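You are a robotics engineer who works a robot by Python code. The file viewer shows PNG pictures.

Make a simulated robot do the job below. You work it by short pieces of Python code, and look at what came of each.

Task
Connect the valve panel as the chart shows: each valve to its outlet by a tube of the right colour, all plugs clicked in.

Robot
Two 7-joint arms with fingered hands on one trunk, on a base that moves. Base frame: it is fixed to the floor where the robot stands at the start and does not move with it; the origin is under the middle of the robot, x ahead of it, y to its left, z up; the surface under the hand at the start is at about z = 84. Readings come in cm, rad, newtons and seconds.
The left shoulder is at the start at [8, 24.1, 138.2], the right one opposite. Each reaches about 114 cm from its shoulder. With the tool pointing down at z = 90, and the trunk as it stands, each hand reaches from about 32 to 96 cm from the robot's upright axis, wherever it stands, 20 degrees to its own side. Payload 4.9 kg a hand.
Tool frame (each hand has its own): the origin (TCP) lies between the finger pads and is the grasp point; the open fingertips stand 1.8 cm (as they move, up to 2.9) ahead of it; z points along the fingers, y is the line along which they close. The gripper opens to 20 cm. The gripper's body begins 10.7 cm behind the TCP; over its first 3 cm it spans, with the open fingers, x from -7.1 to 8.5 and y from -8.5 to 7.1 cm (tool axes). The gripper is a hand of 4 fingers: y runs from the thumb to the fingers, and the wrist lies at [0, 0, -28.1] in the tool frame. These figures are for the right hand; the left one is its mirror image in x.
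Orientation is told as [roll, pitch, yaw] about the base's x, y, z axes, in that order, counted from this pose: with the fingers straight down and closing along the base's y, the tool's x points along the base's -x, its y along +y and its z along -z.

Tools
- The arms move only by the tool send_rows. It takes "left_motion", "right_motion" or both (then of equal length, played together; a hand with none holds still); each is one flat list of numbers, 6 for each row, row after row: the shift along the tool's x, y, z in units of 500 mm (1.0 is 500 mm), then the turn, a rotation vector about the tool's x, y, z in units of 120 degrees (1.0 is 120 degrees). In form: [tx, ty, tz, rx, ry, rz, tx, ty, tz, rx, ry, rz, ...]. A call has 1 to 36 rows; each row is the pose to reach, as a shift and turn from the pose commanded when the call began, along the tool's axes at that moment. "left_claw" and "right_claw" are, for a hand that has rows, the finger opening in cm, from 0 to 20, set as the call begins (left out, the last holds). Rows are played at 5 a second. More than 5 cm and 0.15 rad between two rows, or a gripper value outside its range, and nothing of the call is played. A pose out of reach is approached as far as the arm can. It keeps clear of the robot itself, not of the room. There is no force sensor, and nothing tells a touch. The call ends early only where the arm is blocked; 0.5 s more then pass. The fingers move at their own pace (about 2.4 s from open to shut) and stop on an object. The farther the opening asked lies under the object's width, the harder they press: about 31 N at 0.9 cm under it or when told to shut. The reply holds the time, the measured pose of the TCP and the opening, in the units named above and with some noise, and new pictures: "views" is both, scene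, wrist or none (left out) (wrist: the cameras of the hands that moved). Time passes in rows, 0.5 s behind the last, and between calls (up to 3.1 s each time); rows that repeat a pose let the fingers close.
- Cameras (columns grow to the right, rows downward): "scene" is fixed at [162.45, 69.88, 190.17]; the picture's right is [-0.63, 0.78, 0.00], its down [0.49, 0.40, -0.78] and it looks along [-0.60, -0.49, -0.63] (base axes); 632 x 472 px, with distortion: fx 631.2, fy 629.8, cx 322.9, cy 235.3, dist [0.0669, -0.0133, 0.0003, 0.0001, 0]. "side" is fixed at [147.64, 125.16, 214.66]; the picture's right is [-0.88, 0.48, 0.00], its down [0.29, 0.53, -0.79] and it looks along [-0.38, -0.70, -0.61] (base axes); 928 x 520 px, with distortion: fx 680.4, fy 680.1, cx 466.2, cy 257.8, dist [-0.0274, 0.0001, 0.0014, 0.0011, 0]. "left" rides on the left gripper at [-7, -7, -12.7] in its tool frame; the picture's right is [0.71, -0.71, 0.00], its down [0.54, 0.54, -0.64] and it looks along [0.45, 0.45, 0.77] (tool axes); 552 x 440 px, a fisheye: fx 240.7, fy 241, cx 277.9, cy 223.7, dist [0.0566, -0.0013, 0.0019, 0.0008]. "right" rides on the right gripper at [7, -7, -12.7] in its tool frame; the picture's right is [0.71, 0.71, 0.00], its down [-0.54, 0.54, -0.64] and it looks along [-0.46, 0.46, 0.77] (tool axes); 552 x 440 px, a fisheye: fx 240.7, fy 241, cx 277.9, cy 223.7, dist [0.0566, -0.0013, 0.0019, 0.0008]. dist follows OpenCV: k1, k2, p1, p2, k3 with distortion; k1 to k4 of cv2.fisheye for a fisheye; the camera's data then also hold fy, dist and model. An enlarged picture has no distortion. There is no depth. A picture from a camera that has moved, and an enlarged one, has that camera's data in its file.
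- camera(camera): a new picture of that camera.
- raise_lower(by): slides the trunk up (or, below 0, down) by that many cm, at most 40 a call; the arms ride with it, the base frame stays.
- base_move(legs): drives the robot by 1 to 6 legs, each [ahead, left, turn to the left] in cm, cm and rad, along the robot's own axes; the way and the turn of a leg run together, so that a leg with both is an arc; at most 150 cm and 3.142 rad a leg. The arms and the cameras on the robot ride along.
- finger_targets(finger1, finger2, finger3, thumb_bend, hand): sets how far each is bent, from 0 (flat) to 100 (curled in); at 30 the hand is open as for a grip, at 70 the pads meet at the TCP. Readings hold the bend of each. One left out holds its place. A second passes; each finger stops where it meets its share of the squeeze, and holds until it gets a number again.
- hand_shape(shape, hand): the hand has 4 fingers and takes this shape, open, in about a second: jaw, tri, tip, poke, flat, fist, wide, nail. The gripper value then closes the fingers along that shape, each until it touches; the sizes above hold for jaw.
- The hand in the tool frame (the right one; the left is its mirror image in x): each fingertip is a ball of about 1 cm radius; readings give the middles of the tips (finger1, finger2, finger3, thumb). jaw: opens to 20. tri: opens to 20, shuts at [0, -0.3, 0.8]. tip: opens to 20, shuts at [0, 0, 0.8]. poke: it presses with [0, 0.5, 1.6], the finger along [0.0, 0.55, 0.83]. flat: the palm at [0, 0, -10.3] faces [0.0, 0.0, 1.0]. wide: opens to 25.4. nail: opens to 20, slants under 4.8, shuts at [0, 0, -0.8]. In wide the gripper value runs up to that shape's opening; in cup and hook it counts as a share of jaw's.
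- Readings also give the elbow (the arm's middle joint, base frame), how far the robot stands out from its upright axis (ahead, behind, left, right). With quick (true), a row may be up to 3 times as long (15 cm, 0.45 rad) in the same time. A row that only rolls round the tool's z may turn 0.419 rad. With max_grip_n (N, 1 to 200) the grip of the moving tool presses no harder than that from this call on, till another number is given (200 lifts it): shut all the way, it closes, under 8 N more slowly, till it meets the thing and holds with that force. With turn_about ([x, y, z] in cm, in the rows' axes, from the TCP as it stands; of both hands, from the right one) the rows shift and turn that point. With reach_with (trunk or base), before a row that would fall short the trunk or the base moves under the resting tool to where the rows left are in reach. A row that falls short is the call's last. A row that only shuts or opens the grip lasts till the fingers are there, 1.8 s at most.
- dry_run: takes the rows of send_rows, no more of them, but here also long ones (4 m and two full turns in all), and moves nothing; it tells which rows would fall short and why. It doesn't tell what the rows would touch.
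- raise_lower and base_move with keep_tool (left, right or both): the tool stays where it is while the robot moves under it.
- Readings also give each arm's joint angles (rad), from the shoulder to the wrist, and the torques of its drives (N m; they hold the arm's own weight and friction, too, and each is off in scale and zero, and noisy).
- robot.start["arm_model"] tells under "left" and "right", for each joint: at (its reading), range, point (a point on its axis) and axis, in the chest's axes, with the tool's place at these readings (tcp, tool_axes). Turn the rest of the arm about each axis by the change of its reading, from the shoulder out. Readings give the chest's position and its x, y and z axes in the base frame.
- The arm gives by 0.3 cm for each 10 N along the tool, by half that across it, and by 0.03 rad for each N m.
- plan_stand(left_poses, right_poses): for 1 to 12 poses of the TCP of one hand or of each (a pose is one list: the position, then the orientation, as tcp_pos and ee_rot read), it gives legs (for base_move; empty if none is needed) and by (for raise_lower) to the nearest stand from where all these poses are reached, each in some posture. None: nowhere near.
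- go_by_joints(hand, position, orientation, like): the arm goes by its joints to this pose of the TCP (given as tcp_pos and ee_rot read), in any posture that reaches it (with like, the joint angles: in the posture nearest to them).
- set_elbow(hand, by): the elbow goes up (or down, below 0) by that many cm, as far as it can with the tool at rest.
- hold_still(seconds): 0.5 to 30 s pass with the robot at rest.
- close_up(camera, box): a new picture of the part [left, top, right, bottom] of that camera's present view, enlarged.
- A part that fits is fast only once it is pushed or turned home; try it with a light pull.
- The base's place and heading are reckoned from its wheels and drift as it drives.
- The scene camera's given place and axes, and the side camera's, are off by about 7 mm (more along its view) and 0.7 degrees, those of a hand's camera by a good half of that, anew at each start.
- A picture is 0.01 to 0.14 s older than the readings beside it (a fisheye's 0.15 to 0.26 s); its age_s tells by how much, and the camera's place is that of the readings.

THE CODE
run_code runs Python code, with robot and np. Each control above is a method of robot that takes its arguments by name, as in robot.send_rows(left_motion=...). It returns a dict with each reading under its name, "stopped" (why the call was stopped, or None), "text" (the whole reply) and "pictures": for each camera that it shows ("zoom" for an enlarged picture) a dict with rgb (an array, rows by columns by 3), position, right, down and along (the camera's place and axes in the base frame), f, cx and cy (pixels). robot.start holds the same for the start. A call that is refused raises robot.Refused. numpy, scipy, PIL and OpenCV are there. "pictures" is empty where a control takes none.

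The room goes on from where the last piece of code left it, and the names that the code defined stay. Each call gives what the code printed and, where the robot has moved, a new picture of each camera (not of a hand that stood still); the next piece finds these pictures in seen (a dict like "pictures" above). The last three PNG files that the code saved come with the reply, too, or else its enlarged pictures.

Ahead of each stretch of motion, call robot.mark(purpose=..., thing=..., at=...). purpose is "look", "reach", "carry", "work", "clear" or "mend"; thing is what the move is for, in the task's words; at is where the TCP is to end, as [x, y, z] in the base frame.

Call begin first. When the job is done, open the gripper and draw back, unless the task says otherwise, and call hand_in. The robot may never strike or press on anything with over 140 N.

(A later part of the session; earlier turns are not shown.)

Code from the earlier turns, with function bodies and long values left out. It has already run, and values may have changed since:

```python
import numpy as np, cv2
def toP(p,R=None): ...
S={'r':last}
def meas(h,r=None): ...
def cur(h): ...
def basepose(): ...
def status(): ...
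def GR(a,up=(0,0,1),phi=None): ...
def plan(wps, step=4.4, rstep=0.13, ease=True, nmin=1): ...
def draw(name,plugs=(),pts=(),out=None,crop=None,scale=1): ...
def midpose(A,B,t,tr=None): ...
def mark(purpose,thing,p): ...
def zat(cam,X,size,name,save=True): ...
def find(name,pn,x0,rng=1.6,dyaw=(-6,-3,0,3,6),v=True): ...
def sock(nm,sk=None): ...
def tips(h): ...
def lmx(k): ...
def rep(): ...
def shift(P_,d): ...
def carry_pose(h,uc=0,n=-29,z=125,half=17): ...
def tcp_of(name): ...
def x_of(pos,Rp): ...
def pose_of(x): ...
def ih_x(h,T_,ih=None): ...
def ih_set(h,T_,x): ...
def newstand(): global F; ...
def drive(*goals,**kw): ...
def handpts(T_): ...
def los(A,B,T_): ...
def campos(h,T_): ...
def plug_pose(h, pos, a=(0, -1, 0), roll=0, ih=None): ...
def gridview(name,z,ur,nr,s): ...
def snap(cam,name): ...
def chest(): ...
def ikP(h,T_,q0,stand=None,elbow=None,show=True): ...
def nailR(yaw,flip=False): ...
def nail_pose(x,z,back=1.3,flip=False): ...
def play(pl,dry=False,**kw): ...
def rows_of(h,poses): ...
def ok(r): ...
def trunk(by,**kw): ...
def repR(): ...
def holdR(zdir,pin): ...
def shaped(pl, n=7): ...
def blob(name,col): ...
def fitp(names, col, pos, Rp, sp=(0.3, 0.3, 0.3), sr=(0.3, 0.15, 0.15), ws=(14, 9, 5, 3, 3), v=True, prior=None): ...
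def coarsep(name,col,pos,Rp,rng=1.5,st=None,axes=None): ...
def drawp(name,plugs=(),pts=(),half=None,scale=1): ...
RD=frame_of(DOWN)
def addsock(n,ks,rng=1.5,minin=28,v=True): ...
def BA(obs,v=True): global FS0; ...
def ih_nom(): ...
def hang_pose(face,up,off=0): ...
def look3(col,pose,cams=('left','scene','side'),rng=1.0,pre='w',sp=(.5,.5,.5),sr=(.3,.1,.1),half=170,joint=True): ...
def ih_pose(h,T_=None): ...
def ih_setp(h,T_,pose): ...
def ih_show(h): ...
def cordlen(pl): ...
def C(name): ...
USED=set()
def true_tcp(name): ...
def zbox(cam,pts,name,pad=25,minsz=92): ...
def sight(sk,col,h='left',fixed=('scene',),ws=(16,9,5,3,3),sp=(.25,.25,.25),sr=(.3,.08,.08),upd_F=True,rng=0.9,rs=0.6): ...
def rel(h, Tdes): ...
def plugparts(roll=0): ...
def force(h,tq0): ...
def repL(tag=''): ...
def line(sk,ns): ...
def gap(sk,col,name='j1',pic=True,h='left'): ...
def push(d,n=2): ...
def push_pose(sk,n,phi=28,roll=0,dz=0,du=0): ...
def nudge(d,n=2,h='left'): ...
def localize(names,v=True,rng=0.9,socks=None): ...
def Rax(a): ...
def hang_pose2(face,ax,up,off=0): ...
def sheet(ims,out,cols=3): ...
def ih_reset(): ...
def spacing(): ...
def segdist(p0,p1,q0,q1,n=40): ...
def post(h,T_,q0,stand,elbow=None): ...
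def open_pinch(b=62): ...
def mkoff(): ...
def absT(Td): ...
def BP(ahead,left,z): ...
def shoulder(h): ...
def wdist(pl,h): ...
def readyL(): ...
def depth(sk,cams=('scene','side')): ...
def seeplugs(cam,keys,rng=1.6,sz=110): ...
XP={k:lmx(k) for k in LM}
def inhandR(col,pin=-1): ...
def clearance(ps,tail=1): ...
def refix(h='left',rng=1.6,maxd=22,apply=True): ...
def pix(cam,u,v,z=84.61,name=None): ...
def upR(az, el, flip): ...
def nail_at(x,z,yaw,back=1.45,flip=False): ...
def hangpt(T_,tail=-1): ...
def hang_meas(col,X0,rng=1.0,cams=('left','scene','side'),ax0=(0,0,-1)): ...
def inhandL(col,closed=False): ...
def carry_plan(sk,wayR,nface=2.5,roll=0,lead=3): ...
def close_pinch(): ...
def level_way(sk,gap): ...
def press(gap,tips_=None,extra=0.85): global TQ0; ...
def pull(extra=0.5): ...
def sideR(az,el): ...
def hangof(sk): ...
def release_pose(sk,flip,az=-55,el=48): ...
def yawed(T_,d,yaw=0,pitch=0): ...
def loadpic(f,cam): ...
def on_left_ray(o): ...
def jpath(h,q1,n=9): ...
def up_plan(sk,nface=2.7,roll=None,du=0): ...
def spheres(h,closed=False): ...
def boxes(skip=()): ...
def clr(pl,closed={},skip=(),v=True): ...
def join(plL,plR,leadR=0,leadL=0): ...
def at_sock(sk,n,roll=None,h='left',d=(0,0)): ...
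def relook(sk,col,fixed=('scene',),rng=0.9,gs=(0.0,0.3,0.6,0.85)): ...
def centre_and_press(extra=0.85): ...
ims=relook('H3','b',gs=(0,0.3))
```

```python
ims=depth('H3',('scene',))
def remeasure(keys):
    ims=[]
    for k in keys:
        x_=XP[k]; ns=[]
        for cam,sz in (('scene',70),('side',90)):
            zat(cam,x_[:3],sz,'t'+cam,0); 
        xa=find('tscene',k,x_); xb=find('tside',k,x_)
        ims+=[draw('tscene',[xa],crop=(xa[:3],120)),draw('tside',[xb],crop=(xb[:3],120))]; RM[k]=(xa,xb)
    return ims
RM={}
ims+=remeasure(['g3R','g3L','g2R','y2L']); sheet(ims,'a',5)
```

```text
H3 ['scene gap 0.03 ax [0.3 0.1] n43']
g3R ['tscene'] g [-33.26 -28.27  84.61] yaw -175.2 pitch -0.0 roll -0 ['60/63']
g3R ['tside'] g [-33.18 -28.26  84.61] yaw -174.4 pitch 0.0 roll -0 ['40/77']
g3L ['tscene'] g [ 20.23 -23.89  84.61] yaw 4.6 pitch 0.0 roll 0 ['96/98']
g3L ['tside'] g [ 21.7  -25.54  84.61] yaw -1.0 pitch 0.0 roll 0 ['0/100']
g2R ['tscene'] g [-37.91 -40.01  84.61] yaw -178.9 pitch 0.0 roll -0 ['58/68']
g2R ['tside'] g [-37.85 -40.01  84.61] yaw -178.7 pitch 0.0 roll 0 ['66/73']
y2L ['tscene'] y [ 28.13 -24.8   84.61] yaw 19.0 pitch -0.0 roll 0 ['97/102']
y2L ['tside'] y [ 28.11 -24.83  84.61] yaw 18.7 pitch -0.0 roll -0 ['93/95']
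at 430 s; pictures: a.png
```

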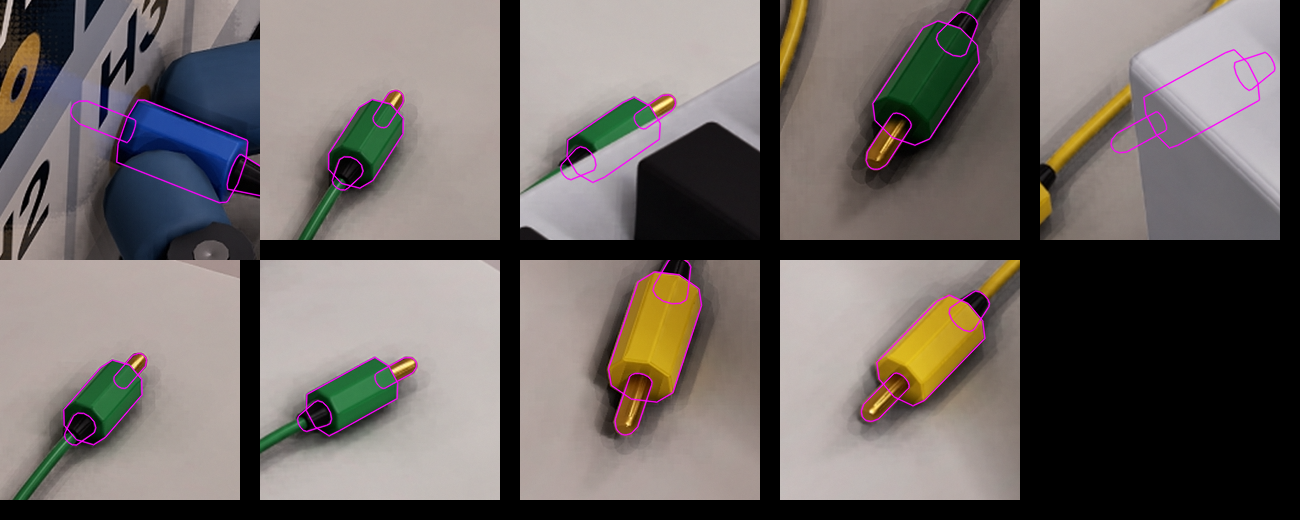

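```python
USED.add('H3')
for k in ('g3R','g3L','g2R','y2L'): XP[k]=RM[k][0]
XP['g2L'][:2]=[15.75,-39.7]
ih_reset(); AXS=np.array([0,-1,0.])
def family(h,T_,st,q0):
    o=[]; s=1 if h=='left' else -1
    for el in ([0,s*30,-45],[0,s*50,-35],[5,s*62,-15],[20,s*60,5]):
        q,e,Pq=post(h,T_,q0,st,el); o.append('e%.0f q1 %.1f q3 %.1f q6 %.1f z%.0f'%(e,q[0],q[2],q[5],Pq[3][2]))
    return ' | '.join(o)
for st in ((5,64,-90,138),(5,71,-90,138),(-3,71,-90,138),(5,71,-90,146),(-3,71,-90,146)):
    print(st)
    for ro in (-5,15):
        print('  V roll',ro,family('left',at_sock('V3',1,roll=ro),st,[.5,.9,-1.6,2.1,.2,-1.9,-1.9]))
    print('  H roll 0',family('left',at_sock('H5',1,roll=0),st,[.5,.9,-1.6,2.1,.2,-1.9,-1.9]))
    print('  V level ',family('left',push_pose('V3',9,3),st,[.7,.8,-2,2.1,-.8,-1.6,-1.5]))
    print('  low     ',family('left',hang_pose(hangof('V3')+[0,1,0],[.75,.66,0]),st,[1.3,.4,-2,1.1,.5,-.2,-.3]))
```

```text
(5, 64, -90, 138)
  V roll -5 e0 q1 0.0 q3 -0.5 q6 -1.8 z94 | e0 q1 0.8 q3 -1.5 q6 -1.8 z97 | e0 q1 0.8 q3 -1.7 q6 -1.8 z109 | e0 q1 0.6 q3 -2.0 q6 -1.6 z130
  V roll 15 e0 q1 1.2 q3 -1.5 q6 -1.6 z94 | e0 q1 1.2 q3 -1.7 q6 -1.6 z98 | e0 q1 1.0 q3 -1.8 q6 -1.4 z111 | e0 q1 0.8 q3 -2.1 q6 -1.2 z132
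  H roll 0 e0 q1 -0.6 q3 -0.1 q6 -1.6 z94 | e0 q1 0.5 q3 -1.4 q6 -1.7 z96 | e0 q1 0.5 q3 -1.7 q6 -1.7 z103 | e0 q1 0.4 q3 -2.0 q6 -1.5 z122
  V level  e0 q1 1.3 q3 -2.6 q6 -1.3 z101 | e0 q1 1.3 q3 -2.6 q6 -1.3 z101 | e0 q1 1.3 q3 -2.6 q6 -1.4 z101 | e0 q1 0.8 q3 -2.5 q6 -1.8 z111
  low      e0 q1 1.8 q3 -1.9 q6 -0.6 z94 | e0 q1 1.3 q3 -2.0 q6 -0.3 z96 | e0 q1 1.1 q3 -2.2 q6 -0.1 z99 | e0 q1 1.1 q3 -2.2 q6 -0.1 z99
(5, 71, -90, 138)
  V roll -5 e0 q1 0.0 q3 -0.5 q6 -1.7 z95 | e0 q1 0.6 q3 -1.3 q6 -1.8 z99 | e0 q1 0.7 q3 -1.6 q6 -1.7 z111 | e0 q1 0.6 q3 -1.9 q6 -1.5 z131
  V roll 15 e0 q1 0.3 q3 -0.6 q6 -1.6 z95 | e0 q1 0.9 q3 -1.4 q6 -1.5 z100 | e0 q1 0.9 q3 -1.7 q6 -1.3 z113 | e0 q1 0.8 q3 -2.0 q6 -1.1 z133
  H roll 0 e0 q1 -0.1 q3 -0.6 q6 -1.5 z96 | e0 q1 0.3 q3 -1.1 q6 -1.6 z98 | e0 q1 0.5 q3 -1.6 q6 -1.6 z106 | e0 q1 0.4 q3 -1.9 q6 -1.4 z124
  V level  e0 q1 1.7 q3 -2.6 q6 -0.9 z96 | e0 q1 1.6 q3 -2.5 q6 -1.0 z97 | e0 q1 1.2 q3 -2.3 q6 -1.3 z102 | e0 q1 0.7 q3 -2.4 q6 -1.7 z114
  low      e0 q1 0.5 q3 -0.7 q6 -0.6 z95 | e0 q1 0.9 q3 -1.6 q6 -0.4 z97 | e0 q1 0.8 q3 -2.0 q6 -0.2 z100 | e0 q1 0.8 q3 -2.0 q6 -0.2 z100
(-3, 71, -90, 138)
  V roll -5 e0 q1 0.3 q3 -0.5 q6 -1.7 z95 | e0 q1 0.9 q3 -1.4 q6 -1.7 z100 | e0 q1 0.9 q3 -1.7 q6 -1.6 z113 | e0 q1 0.8 q3 -2.0 q6 -1.3 z133
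  V roll 15 e0 q1 0.7 q3 -0.8 q6 -1.6 z94 | e0 q1 1.2 q3 -1.5 q6 -1.5 z101 | e0 q1 1.1 q3 -1.8 q6 -1.2 z115 | e0 q1 0.9 q3 -2.0 q6 -0.9 z135
  H roll 0 e0 q1 0.2 q3 -0.7 q6 -1.5 z94 | e0 q1 0.7 q3 -1.4 q6 -1.6 z97 | e0 q1 0.7 q3 -1.7 q6 -1.5 z107 | e0 q1 0.5 q3 -2.0 q6 -1.4 z125
  V level  e0 q1 1.9 q3 -2.6 q6 -0.8 z99 | e0 q1 1.8 q3 -2.5 q6 -0.9 z99 | e0 q1 1.3 q3 -2.4 q6 -1.2 z106 | e0 q1 0.9 q3 -2.5 q6 -1.7 z118
  low      e0 q1 0.8 q3 -0.9 q6 -0.7 z95 | e0 q1 1.0 q3 -1.6 q6 -0.5 z98 | e0 q1 0.9 q3 -2.0 q6 -0.3 z101 | e0 q1 0.9 q3 -2.0 q6 -0.3 z101
(5, 71, -90, 146)
  V roll -5 e0 q1 0.2 q3 -0.7 q6 -1.5 z102 | e0 q1 0.8 q3 -1.5 q6 -1.6 z106 | e0 q1 0.8 q3 -1.8 q6 -1.6 z116 | e0 q1 0.6 q3 -2.0 q6 -1.4 z134
  V roll 15 e0 q1 0.8 q3 -1.1 q6 -1.4 z102 | e0 q1 1.1 q3 -1.6 q6 -1.3 z106 | e0 q1 1.0 q3 -1.8 q6 -1.2 z118 | e0 q1 0.7 q3 -2.1 q6 -1.0 z136
  H roll 0 e0 q1 -0.1 q3 -0.5 q6 -1.4 z103 | e0 q1 0.4 q3 -1.3 q6 -1.4 z105 | e0 q1 0.5 q3 -1.6 q6 -1.4 z111 | e0 q1 0.3 q3 -2.0 q6 -1.3 z127
  V level  e0 q1 1.7 q3 -2.6 q6 -1.0 z105 | e0 q1 1.7 q3 -2.6 q6 -1.0 z105 | e0 q1 1.2 q3 -2.4 q6 -1.3 z109 | e0 q1 0.7 q3 -2.4 q6 -1.7 z118
  low      e3 q1 0.2 q3 -1.8 q6 0.5 z107 | e3 q1 0.2 q3 -1.8 q6 0.5 z107 | e3 q1 0.2 q3 -1.8 q6 0.5 z107 | e3 q1 0.2 q3 -1.8 q6 0.5 z107
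(-3, 71, -90, 146)
  V roll -5 e0 q1 0.8 q3 -1.1 q6 -1.5 z102 | e0 q1 1.1 q3 -1.6 q6 -1.5 z106 | e0 q1 1.0 q3 -1.8 q6 -1.5 z118 | e0 q1 0.8 q3 -2.1 q6 -1.3 z137
  V roll 15 e0 q1 1.3 q3 -1.5 q6 -1.4 z102 | e0 q1 1.3 q3 -1.7 q6 -1.3 z107 | e0 q1 1.2 q3 -1.9 q6 -1.1 z120 | e0 q1 0.9 q3 -2.2 q6 -0.9 z139
  H roll 0 e0 q1 0.1 q3 -0.6 q6 -1.3 z102 | e0 q1 0.8 q3 -1.6 q6 -1.4 z105 | e0 q1 0.7 q3 -1.8 q6 -1.4 z113 | e0 q1 0.5 q3 -2.1 q6 -1.3 z128
  V level  e0 q1 1.7 q3 -2.6 q6 -0.9 z107 | e0 q1 1.7 q3 -2.6 q6 -0.9 z107 | e0 q1 1.3 q3 -2.5 q6 -1.2 z112 | e0 q1 0.8 q3 -2.5 q6 -1.6 z122
  low      e3 q1 0.4 q3 -1.9 q6 0.6 z107 | e3 q1 0.4 q3 -1.9 q6 0.6 z107 | e3 q1 0.4 q3 -1.9 q6 0.6 z107 | e3 q1 0.4 q3 -1.9 q6 0.6 z107
at 430 s; pictures: none, as the robot has not moved
```

```python
def first_ok(cands,closed={},skip=(),minc=1.0):
    for i,pl in enumerate(cands):
        r=play(pl,dry=True)
        if ok(r):
            c_=clr(pl,closed,skip)
            if min(c_.values())>minc: print('candidate',i); return pl
    return None
def leave_left(yw=-10,pt=15,zmid=102):
    TL=cur('left'); L3=readyL(); A=yawed(TL,[0.3,7.5,0.8],yw,pt)
    B=(np.array([0.45*TL[0][0]+0.55*L3[0][0],max(12,L3[0][1]),zmid]),GR([0.0,-0.5,-0.87],(1,0.1,0)))
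    return plan({'left':[A,B,L3]},rstep=0.14)['left']
stand=np.array([-10,55.]); xg=XP['g3R']; dB=np.r_[stand-basepose()[:2],0]
R3=shift(nail_at(xg,118,xg[3]),-dB); TR=cur('right')
def to_prepick(R3,mid=(-16,12,116),t=0.6,az=None):
    TR=cur('right'); Rm_=midpose(TR,R3,t)[1] if az is None else sideR(*az)
    return plan({'right':[(np.array(mid,float),Rm_),R3]})['right']
cands=(join(leave_left(*a),to_prepick(R3,*b)) for a in ((-10,15),(-20,10)) for b in (((-14,10,116),0.7),((-8,9,116),0,(-25,45))))
pl=first_ok(cands,skip=('H3',),minc=-0.3)
if pl: print(wdist(pl,'left').min(),wdist(pl,'right').min())
```

```text
rows 26 right hand would fall short: row 2, 3, 4, 5, 6, 7, 8, 9, 10, 11, 12, 13, 14, 15, 16, 17, 18, 19, 20, 21, 22, 23, 24, 25, 26 (row 2: joint 4, 6 at its end (1 is at the shoulder); short by 0.6 cm and 0.017 rad; another posture of the arm reaches the last pose; w
rows 26 right hand would fall short: row 4, 9, 10, 11, 12, 13, 14, 15, 16, 17, 18, 19, 20, 21, 22, 23, 24, 25, 26 (row 4: joint 6 at its end (1 is at the shoulder); short by 0.7 cm and 0.017 rad; another posture of the arm reaches the last pose; with reach_with the ro
rows 27 right hand would fall short: row 2, 3, 4, 5, 6, 7, 8, 9, 10, 11, 12, 13, 14, 15, 16, 17, 18, 19, 20, 21, 22, 23, 24, 25, 26, 27 (row 2: joint 4, 6 at its end (1 is at the shoulder); short by 0.6 cm and 0.017 rad; another posture of the arm reaches the last pos
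rows 27 right hand would fall short: row 4, 9, 10, 11, 12, 13, 14, 15, 16, 17, 18, 19, 20, 21, 22, 23, 24, 25, 26, 27 (row 4: joint 6 at its end (1 is at the shoulder); short by 0.7 cm and 0.017 rad; another posture of the arm reaches the last pose; with reach_with th
at 430 s; pictures: scene, side
```

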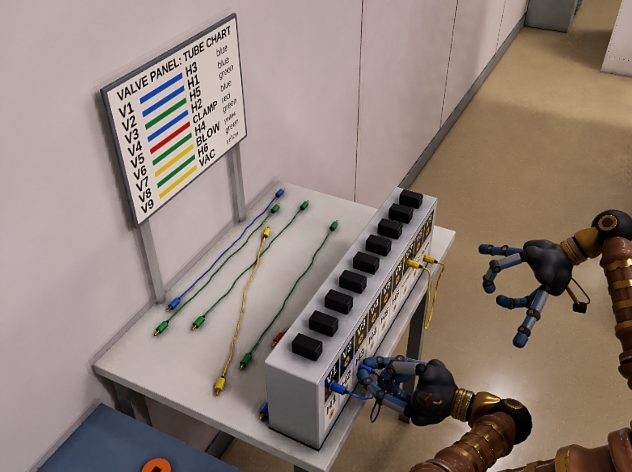

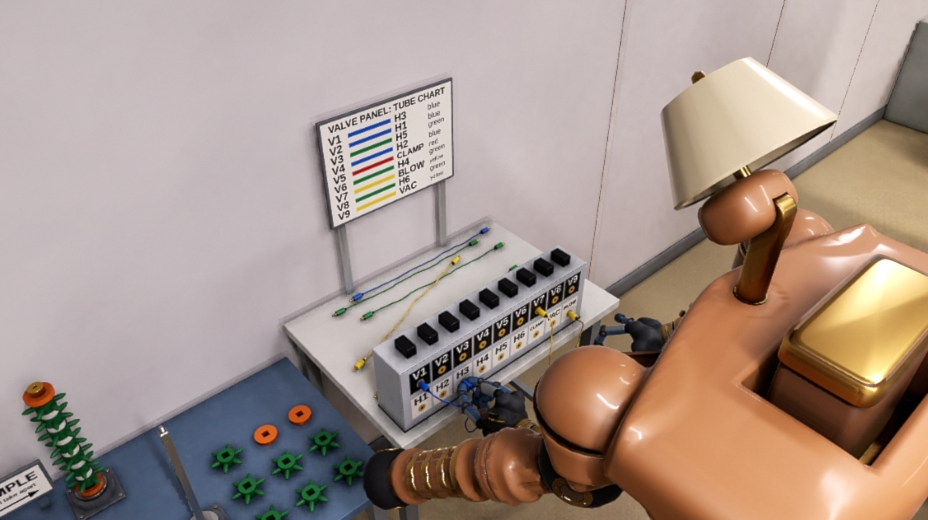

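```python
def via(ws): return plan({'right':[(np.array(p,float),R) for p,R in ws]+[R3]},rstep=0.14)['right']
W=[[((-4,17,100),upR(-20,15,True)),((0,8,124),upR(-8,38,True))],
   [((-2,17,94),upR(-25,15,True)),((2,12,112),upR(-5,20,True)),((0,2,126),upR(0,45,True))],
   [((-10,18,88),upR(-45,15,True)),((0,15,104),upR(-10,15,True)),((0,4,126),upR(0,42,True))]]
cands=(join(leave_left(-10,15),via(w)) for w in W)
pl=first_ok(cands,skip=('H3',),minc=-0.3)
if pl: print(len(pl['left']),wdist(pl,'left').min(),wdist(pl,'right').min())
```

```text
rows 26 every row is in reach
left panel 2.1 (row 0, at [-4.   0.   0.9]); table 4.0 (row 0, at [4.  0.  0.9]); V1 4.5 (row 16, at [4.  0.  0.9])
right blocks 7.7 (row 18, at [-14.6   0.   -1. ]); V7 8.2 (row 10, at [ 0.   6.3 -4.6]); H9 8.2 (row 1, at [-14.6   0.   -1. ])
hands 11.1 (row 2)
candidate 0
26 40.0 39.0
at 430 s; pictures: scene, side
```

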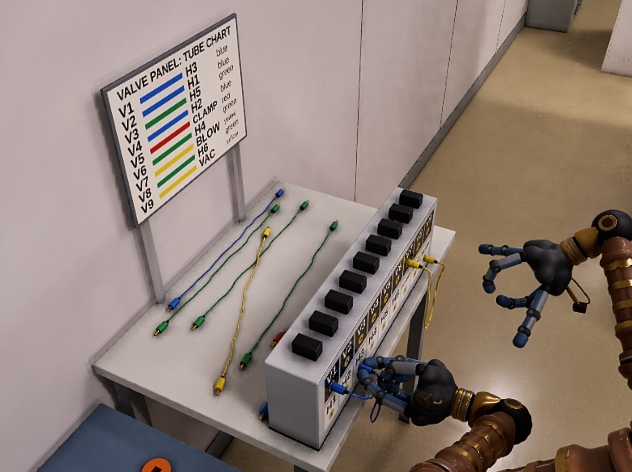

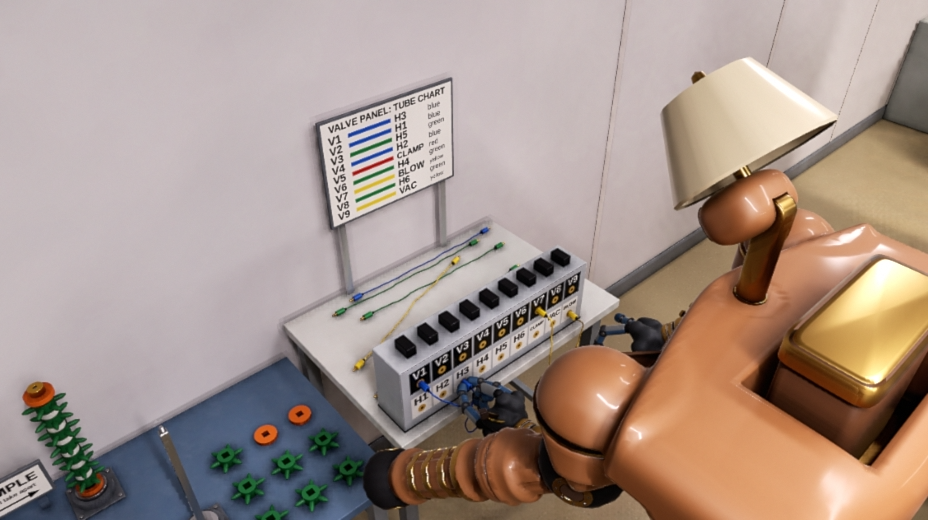

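```python
def leave_left(yw=-10,pt=15,zmid=104,nmid=15):
    TL=cur('left'); L3=readyL(); A=yawed(TL,[0.3,8.5,0.8],yw,pt)
    B=(np.array([0.5*TL[0][0]+0.5*L3[0][0],max(nmid,L3[0][1]),zmid]),GR([0.0,-0.5,-0.87],(1,0.1,0)))
    return plan({'left':[A,B,L3]},rstep=0.14)['left']
pl=first_ok([join(leave_left(),via(W[0]))],skip=('H3',),minc=-0.3)
if pl:
    mark('clear','blue tube',pl['left'][3][0]); open_pinch(58); mark('reach','green tube',nail_at(xg,84,xg[3])[0]); play(pl); status()
    el=toP(S['r']['right_elbow'])
    if el[0]<shoulder('right')[0] and el[2]>122:
        drive([*stand,np.radians(-90)]); Th=nail_at(xg,90.5,xg[3]); p2=first_ok([plan({'right':[Th]},step=4.0)])
        if p2: play(p2); status()
```

```text
rows 26 every row is in reach
left panel 2.3 (row 0, at [-4.   0.   0.9]); table 4.0 (row 0, at [4.  0.  0.9]); V1 7.9 (row 11, at [ 0.  -4.5 -5. ])
right blocks 7.7 (row 18, at [-14.6   0.   -1. ]); V7 8.2 (row 10, at [ 0.   6.3 -4.6]); H9 8.2 (row 1, at [-14.6   0.   -1. ])
hands 10.9 (row 2)
candidate 0
bend [60.0, 100.0, 59.0, 93.0] spacing 7.09
t 438.8 base [14.05 64.09] -89.7 chest z 138.2
left tcp [ 44.34   5.34 121.35] err [-0.02  0.11  0.35] [-0.01 -0.09 -0.27] elbow [ 76.34  50.29 161.85] q [ 1.52  2.16 -1.92  2.27 -0.01  0.31  1.65] bend [57.0, 100.0, 57.0, 93.0]
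right tcp [ -7.9  -19.12 118.43] err [-0.13 -0.04  0.43] [ 0.04  0.18 -0.29] elbow [-29.86  15.46 138.12] q [ 0.56  1.55 -1.33  1.24  1.46 -1.79  0.59] bend [0.0, 71.0, 0.0, 59.0]
rows 9 every row is in reach
right table 6.5 (row 8, at [ 0.   2.3 -0.8]); panel 7.7 (row 8, at [  7.   -7.  -12.7]); blocks 9.1 (row 6, at [  7.   -7.  -12.7])
candidate 0
t 445.0 base [-9.99 55.18] -90.4 chest z 138.17
left tcp [ 19.69  -4.   121.14] err [ 0.24 -0.05 -0.06] [ 0.01  0.08 -0.11] elbow [ 53.04  41.6  160.1 ] q [ 1.54  2.12 -1.89  2.27 -0.2   0.31  1.82] bend [57.0, 100.0, 57.0, 92.0]
right tcp [-31.27 -28.02  90.76] err [0.54 0.13 0.26] [-0.1  -0.12  0.05] elbow [-51.82   8.41 124.12] q [ 0.52  1.25 -1.51  1.13  1.25 -1.48  0.52] bend [0.0, 71.0, 0.0, 59.0]
at 445 s; pictures: scene, right, left, side
```

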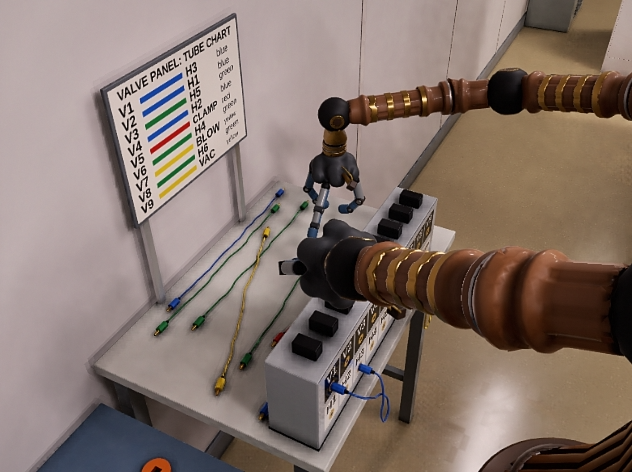

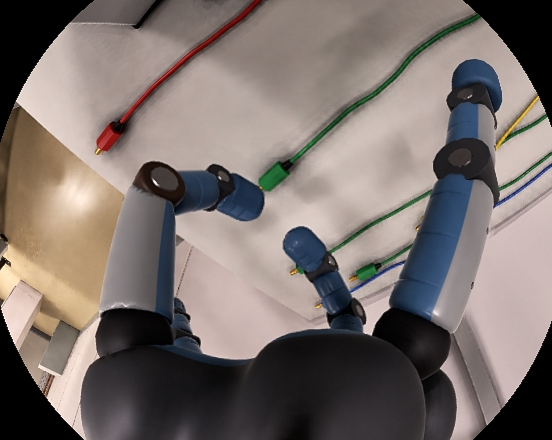

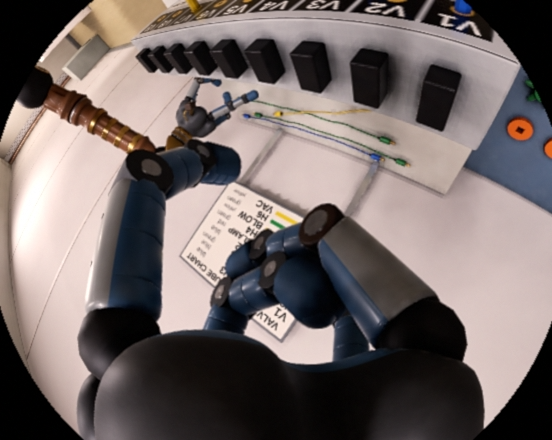

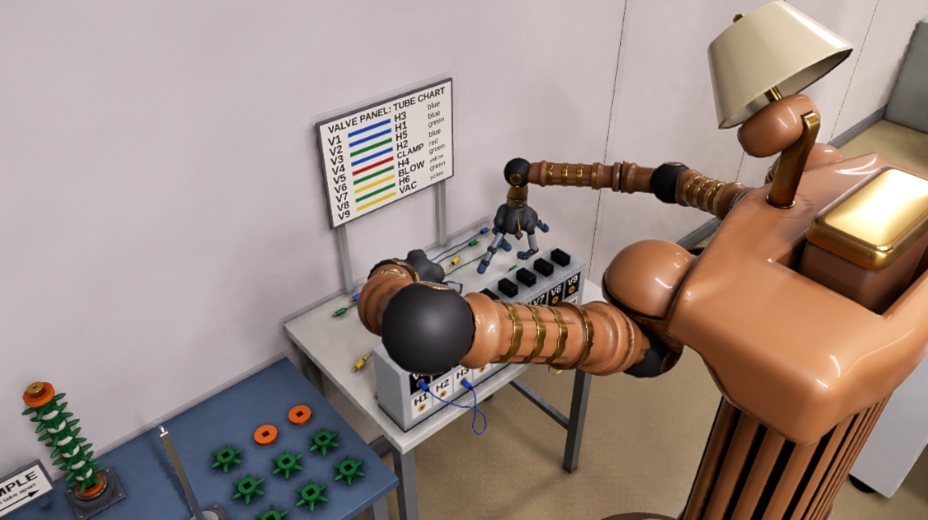

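```python
o=seeplugs('right',['g3R','rR','g1R']); print(tips('right')); status()
```

```text
g3R ['pg3R'] g [-32.89 -28.26  84.61] yaw -175.5 pitch -0.0 roll -0 ['91/130']
   d [0.37 0.01]
rR ['prR'] r [-41.25 -14.43  84.61] yaw 173.1 pitch 0.0 roll -0 ['59/83']
   d [0.3  0.03]
g1R ['pg1R'] g [-32.51 -46.65  84.61] yaw -180.7 pitch -0.0 roll 0 ['82/89']
   d [0.29 0.01]
[[-16.67 -26.82  92.05]
 [-31.08 -30.28  91.55]
 [-45.78 -29.27  92.07]
 [-31.48 -25.63  91.59]]
t 445.0 base [-9.99 55.18] -90.4 chest z 138.17
left tcp [ 19.69  -4.   121.14] err [ 0.24 -0.05 -0.06] [ 0.01  0.08 -0.11] elbow [ 53.04  41.6  160.1 ] q [ 1.54  2.12 -1.89  2.27 -0.2   0.31  1.82] bend [57.0, 100.0, 57.0, 92.0]
right tcp [-31.27 -28.02  90.76] err [0.54 0.13 0.26] [-0.1  -0.12  0.05] elbow [-51.82   8.41 124.12] q [ 0.52  1.25 -1.51  1.13  1.25 -1.48  0.52] bend [0.0, 71.0, 0.0, 59.0]
at 445 s; pictures: a.png
```

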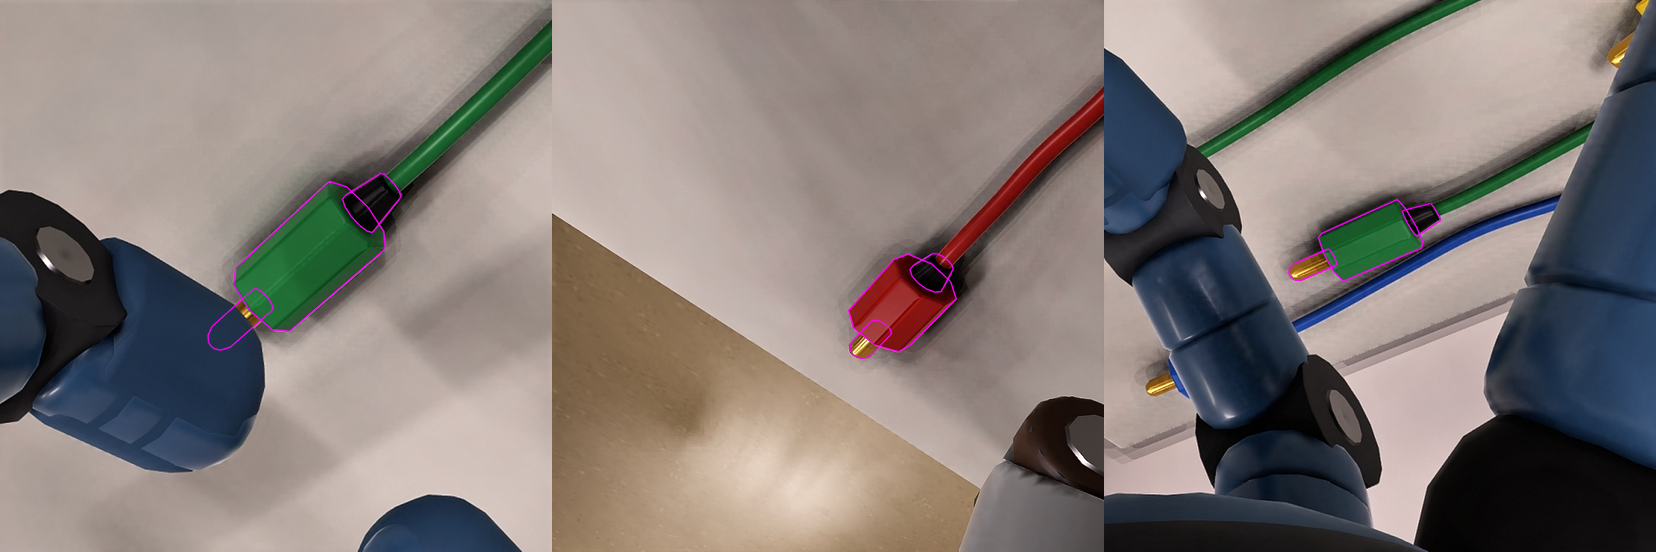

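```python
def pick(xb,yw,flip,z0=83.97):
    e=(toP(*meas('right'))[0]-cur('right')[0])*[0.5,0.5,0]; f=lambda z:shift(nail_at(xb,z,yw,flip=flip),-e)
    zc=cur('right')[0][2]; play({'right':[f(z) for z in (88.5,86.5,85.2,84.4,z0) if z<zc-0.5]}); repR(); T0=f(z0); p=toP(*meas('right'))[0]
    print('miss',p-nail_at(xb,z0,yw,flip=flip)[0])
    if p[2]>84.22: print('too high'); return False
    play({'right':[T0]},right_claw=0,max_grip_n=5); repR()
    if not 0.9<S['r']['right_opening']<1.7: return False
    play({'right':[shift(T0,[0,0,0.8*i]) for i in range(1,5)]}); repR(); return True
xb=o['g3R']; pick(xb,xb[3],False)
```

```text
tcp [-31.33 -28.16  84.13] err [0.39 0.05 0.16] tips z [85.42 84.92 85.44 84.96] [ 0.01  2.27 -0.79  0.   -2.39 -0.83] open 2.79 tq [-0.81 36.88 11.08  4.33 -0.07  0.24  0.06]
miss [ 0.12 -0.02  0.16]
tcp [-31.45 -28.18  84.25] err [0.26 0.03 0.28] tips z [85.52 84.93 85.58 85.05] [ 0.07  1.58 -0.68 -0.06 -1.49 -0.8 ] open 0.92 tq [-0.87 34.59  9.99  3.66  0.04 -0.01  0.05]
tcp [-31.56 -28.34  87.27] err [ 0.15 -0.14  0.1 ] tips z [86.91 88.07 86.9  88.07] [-0.06  1.55 -0.8  -0.04 -1.54 -0.8 ] open 1.22 tq [-1.79 37.1  11.93  3.76  0.03  0.05  0.01]
at 449 s; pictures: scene, right, side
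```

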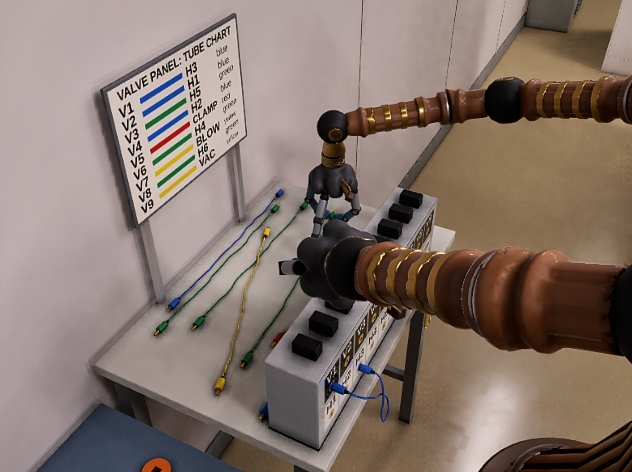

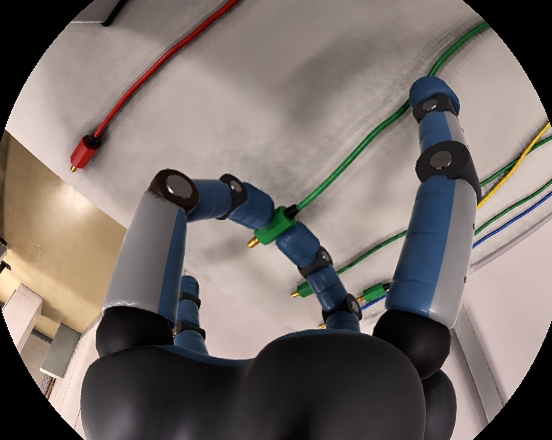

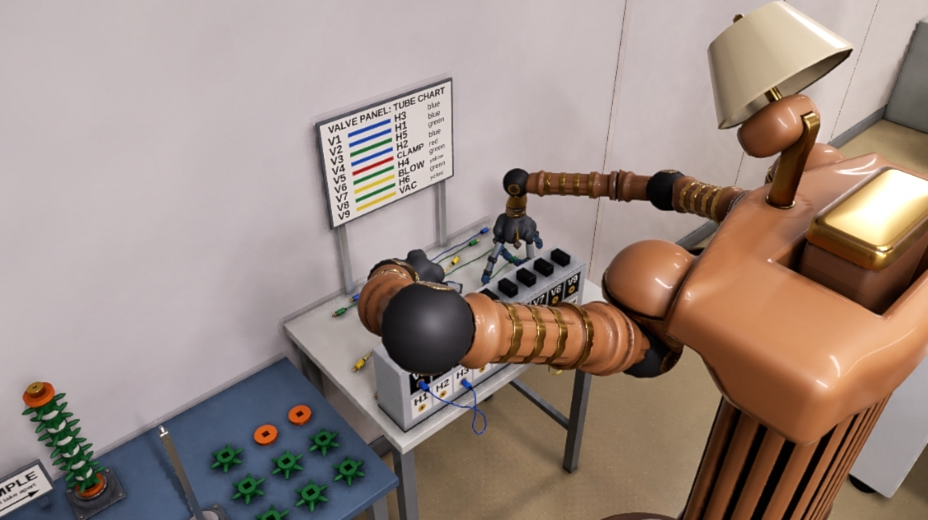

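```python
im=inhandR('g',pin=-1); sheet([im],'a',1)
def tailcheck(ps,tail): return [round(float(np.linalg.norm(p-tail)),1) for p,R in ps]
way=[(np.array([-30,-28.5,94.]),upR(190,88,False)),(np.array([-25,-30,105.]),upR(225,68,False)),(np.array([-14,-33,116.]),upR(268,45,False)),(np.array([-4,-35,123.]),upR(298,33,False))]
pl=plan({'right':way},rstep=0.14); print(tailcheck(pl['right'],np.array([16.8,-24.2,84.6])))
pl=first_ok([join([cur('left')],pl['right'])],{'right':True})
```

```text
plug centre in tool [-0.01  0.04 -0.86] axis [-1.   -0.02  0.08] open 1.22 tips [-0.06  1.55 -0.8  -0.04 -1.54 -0.8 ]
[48.4, 48.0, 47.6, 47.4, 47.3, 47.1, 46.9, 46.6, 46.2, 45.9, 45.5, 45.1, 44.9, 44.8, 44.7, 44.7, 44.9, 45.0]
rows 18 every row is in reach
left blocks 12.0 (row 0, at [-4.   0.   0.9]); panel 15.8 (row 0, at [ 0.  -4.5 -5. ]); V1 21.1 (row 0, at [ 0.  -4.5 -5. ])
right table 5.3 (row 0, at [ 0.   2.3 -0.8]); chart 7.0 (row 13, at [-12.6   0.   -1. ]); blocks 7.7 (row 5, at [  7.   -7.  -12.7])
hands 27.5 (row 17)
candidate 0
at 449 s; pictures: scene, side, a.png
```

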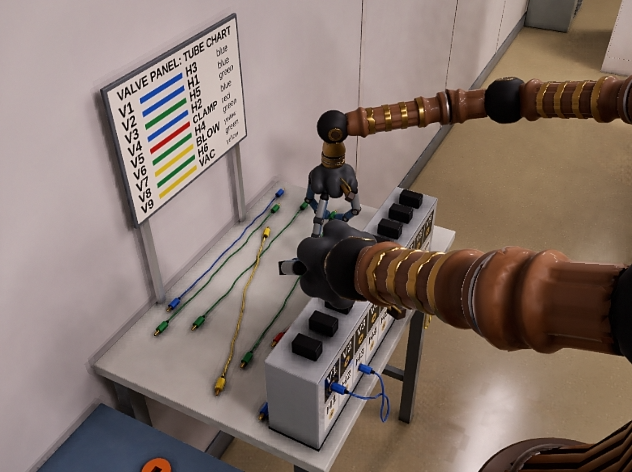

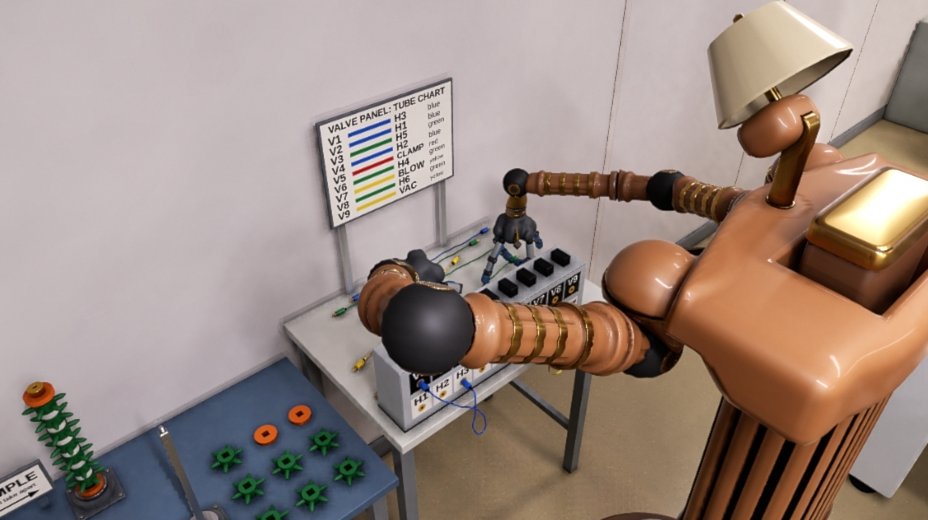

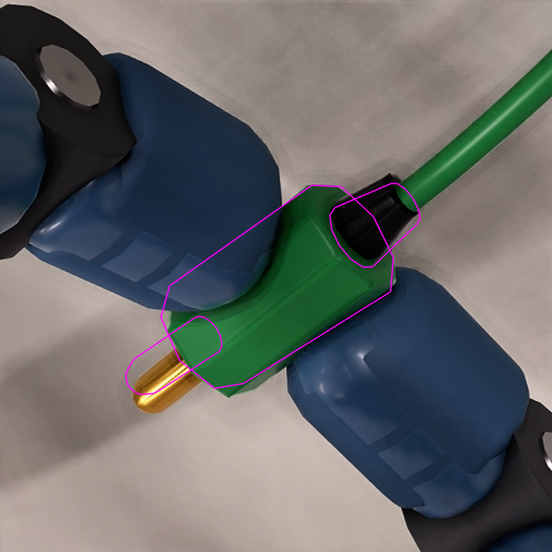

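```python
mark('carry','green tube',[14,10,151]); play({'right':pl['right']},right_claw=0,max_grip_n=12); repR()
if S['r']['right_opening']>0.6: drive([0,71,np.radians(-90)]); status(); repR()
```

```text
tcp [ -3.88 -34.93 123.05] err [0.12 0.07 0.05] tips z [113.04 123.57 132.51 123.45] [-0.04  1.55 -0.89  0.   -1.44 -0.74] open 1.11 tq [-1.2  33.15 16.42 -0.89 -1.29  1.08  0.  ]
t 455.3 base [-0.29 70.39] -90.0 chest z 138.32
left tcp [ 29.93  11.85 121.23] err [0. 0. 0.] [0. 0. 0.] elbow [ 62.76  57.66 160.22] q [ 1.53  2.12 -1.89  2.27 -0.2   0.31  1.82] bend [57.0, 100.0, 57.0, 93.0]
right tcp [  6.66 -19.26 123.14] err [0. 0. 0.] [0. 0. 0.] elbow [-41.49  21.01 141.66] q [ 0.49  1.65 -1.64  1.68  0.81 -0.81 -0.5 ] bend [26.0, 73.0, 26.0, 63.0]
tcp [  6.66 -19.26 123.14] err [0. 0. 0.] tips z [113.18 123.65 132.58 123.6 ] [-0.04  1.55 -0.89  0.   -1.42 -0.84] open 1.11 tq [-1.26 33.09 16.11 -1.38 -1.16  1.04 -0.04]
at 456 s; pictures: scene, right, left, side
```

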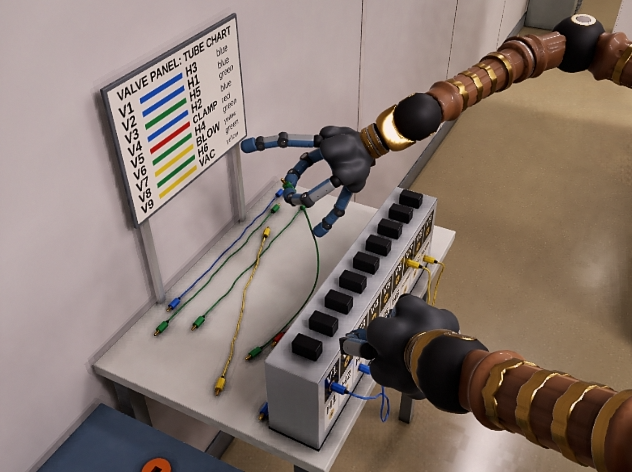

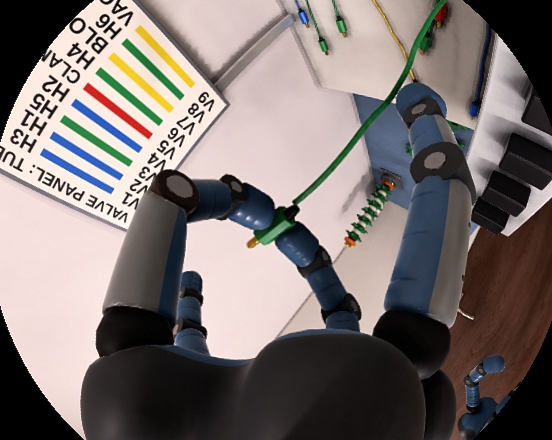

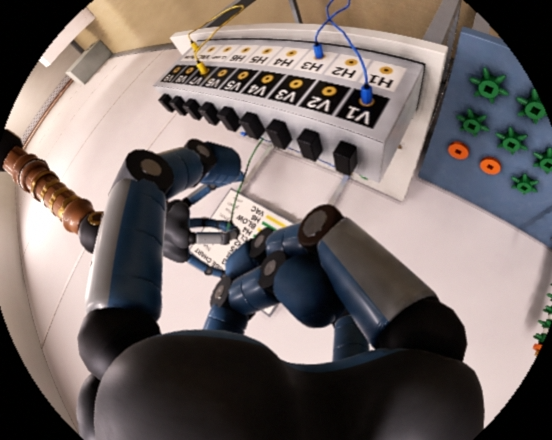

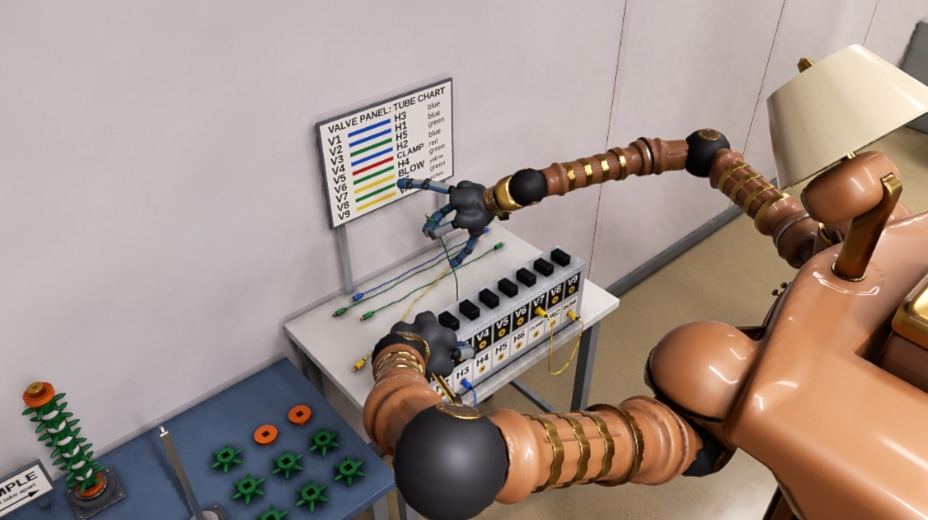

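```python
def lift_plan(sk,flip,p_low,up=(0.9,0.44,0),az=-50,nh=11.5,zh=151.5):
    u=sock(sk)[0]+0.8; p0=cur('right')[0]; pl_=np.array(p_low,float)
    way=[(np.array([pl_[0],pl_[1],141.]),upR(-60,25,flip)),(np.array([0.8*pl_[0]+0.2*u,pl_[1]+1,165.]),upR(-62,14,flip)),(np.array([0.5*(pl_[0]+u),-11,170.]),upR(az-6,12,flip)),(np.array([0.1*pl_[0]+0.9*u,nh-3.5,168.]),upR(az,12,flip)),(np.array([u,nh,zh]),upR(az,15,flip))]
    plR=shaped(plan({'right':way},ease=False,step=4.0))['right']; tl=-1 if flip else 1
    HG=hangpt(plR[-1],tl); print('panel clearance of the hanging plug',clearance(plR,tl).min(),'hang',HG)
    plL=plan({'left':[hang_pose(HG,up,8)]},step=3.2)['left']
    return {'right':plR,'left':[cur('left')]*(len(plR)-len(plL))+plL},HG
UPH=np.array([0.9,0.44,0])
pl,HG=lift_plan('V3',False,(14,-24.5),UPH); print(wdist(pl,'left').min(),wdist(pl,'right').min())
pl=first_ok([pl],{'right':True})
if pl: play(pl); status(); repR()
```

```text
panel clearance of the hanging plug 5.0 hang [12.26 13.08 99.98]
43.0 42.0
rows 30 every row is in reach
right blocks 5.7 (row 0, at [12.6  0.  -1. ]); panel 8.9 (row 0, at [12.6  0.  -1. ]); chart 21.4 (row 5, at [-12.6   0.   -1. ])
left V1 8.3 (row 29, at [ 6.   0.  -1.2]); panel 10.2 (row 27, at [ 6.   0.  -1.2]); blocks 10.8 (row 25, at [ 6.   0.  -1.2])
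hands 26.1 (row 27)
candidate 0
t 462.7 base [-0.3  70.36] -90.0 chest z 138.43
left tcp [ 19.86  16.55 102.2 ] err [-0.21 -0.35 -0.09] [ 0.18  0.02 -0.12] elbow [ 64.6   45.72 147.16] q [ 1.25  1.82 -2.26  2.29 -0.38  0.06  1.62] bend [57.0, 100.0, 57.0, 93.0]
right tcp [ 13.46  11.46 151.4 ] err [-0.13 -0.04 -0.1 ] [0.04 0.04 0.18] elbow [-42.72  22.57 148.13] q [ 0.52  1.74 -1.07  2.34  0.82 -1.3  -0.32] bend [26.0, 73.0, 26.0, 63.0]
tcp [ 13.46  11.46 151.4 ] err [-0.13 -0.04 -0.1 ] tips z [140.14 151.67 162.49 151.62] [-0.04  1.55 -0.89  0.   -1.42 -0.84] open 1.11 tq [-1.38 24.33 13.01 -5.82 -1.99  0.78 -0.01]
at 463 s; pictures: scene, right, left, side
```

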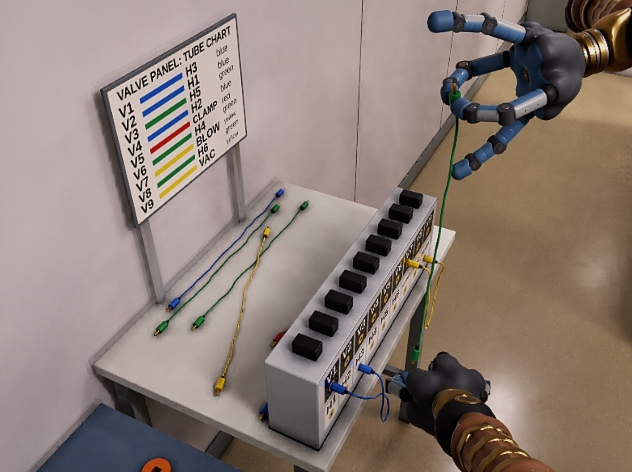

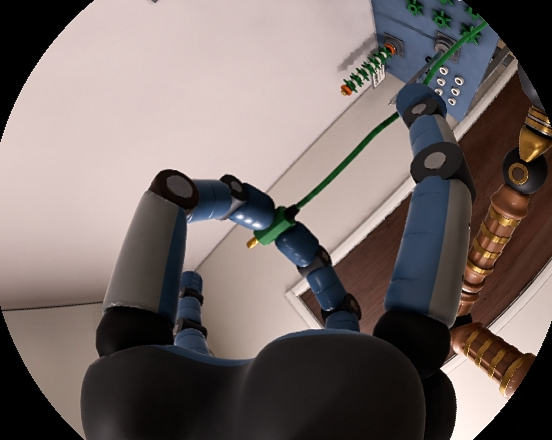

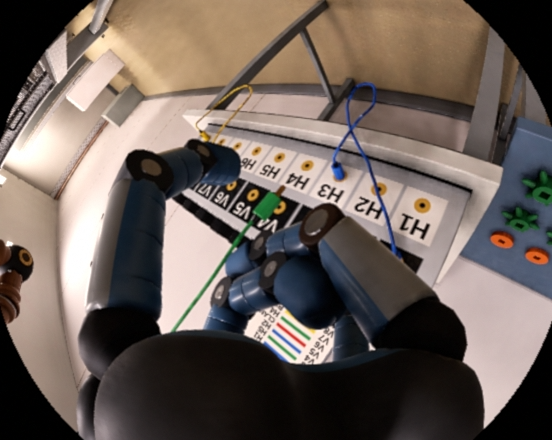

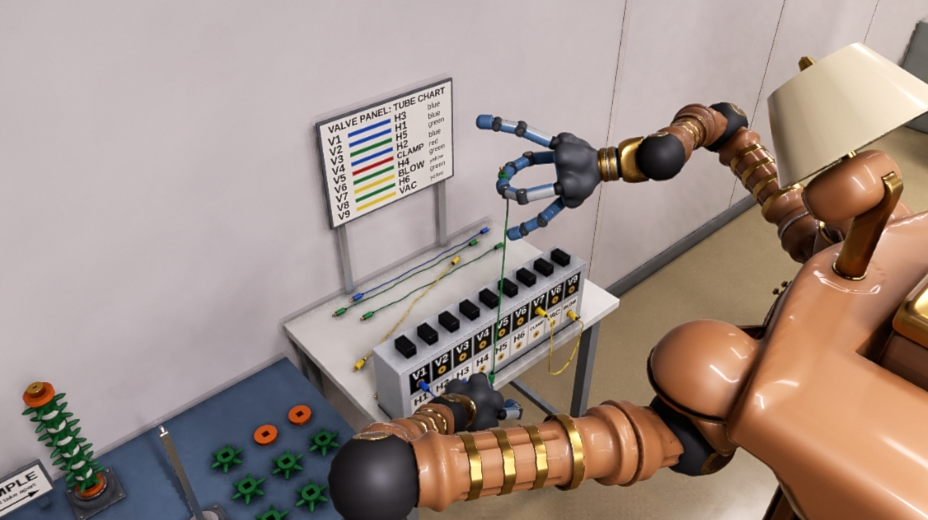

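```python
im0=refix()
o=look3('g',(HG,RD),cams=('left','scene','side'),rng=4.0)
```

```text
left [('H1', 60), ('H2', 48), ('V4', 60), ('H4', 60), ('H5', 54)] shift [-0.11  0.19 -0.07] rot [-0.01  0.   -0.02] res 0.2
true - reckoned [-0.06  0.15  0.01]
['wleft'] [13.12 12.02 99.53] axis [ 0.06 -0.01 -1.  ] d [-0.    0.13 -0.12] [ 3.4  0.6 -3.3] ['141/149']
['wscene'] [13.09 12.29 99.41] axis [ 0.04 -0.03 -1.  ] d [-0.04  0.05 -0.07] [ 5.3  1.6 -2.6] ['107/118']
['wside'] [13.27 12.38 99.67] axis [ 0.03 -0.04 -1.  ] d [ 0.07 -0.03 -0.07] [ 3.2  2.4 -1.7] ['81/91']
tri [13.29 12.31 99.62] [0.09 0.03 0.06]
at 465 s; pictures: a.png
```

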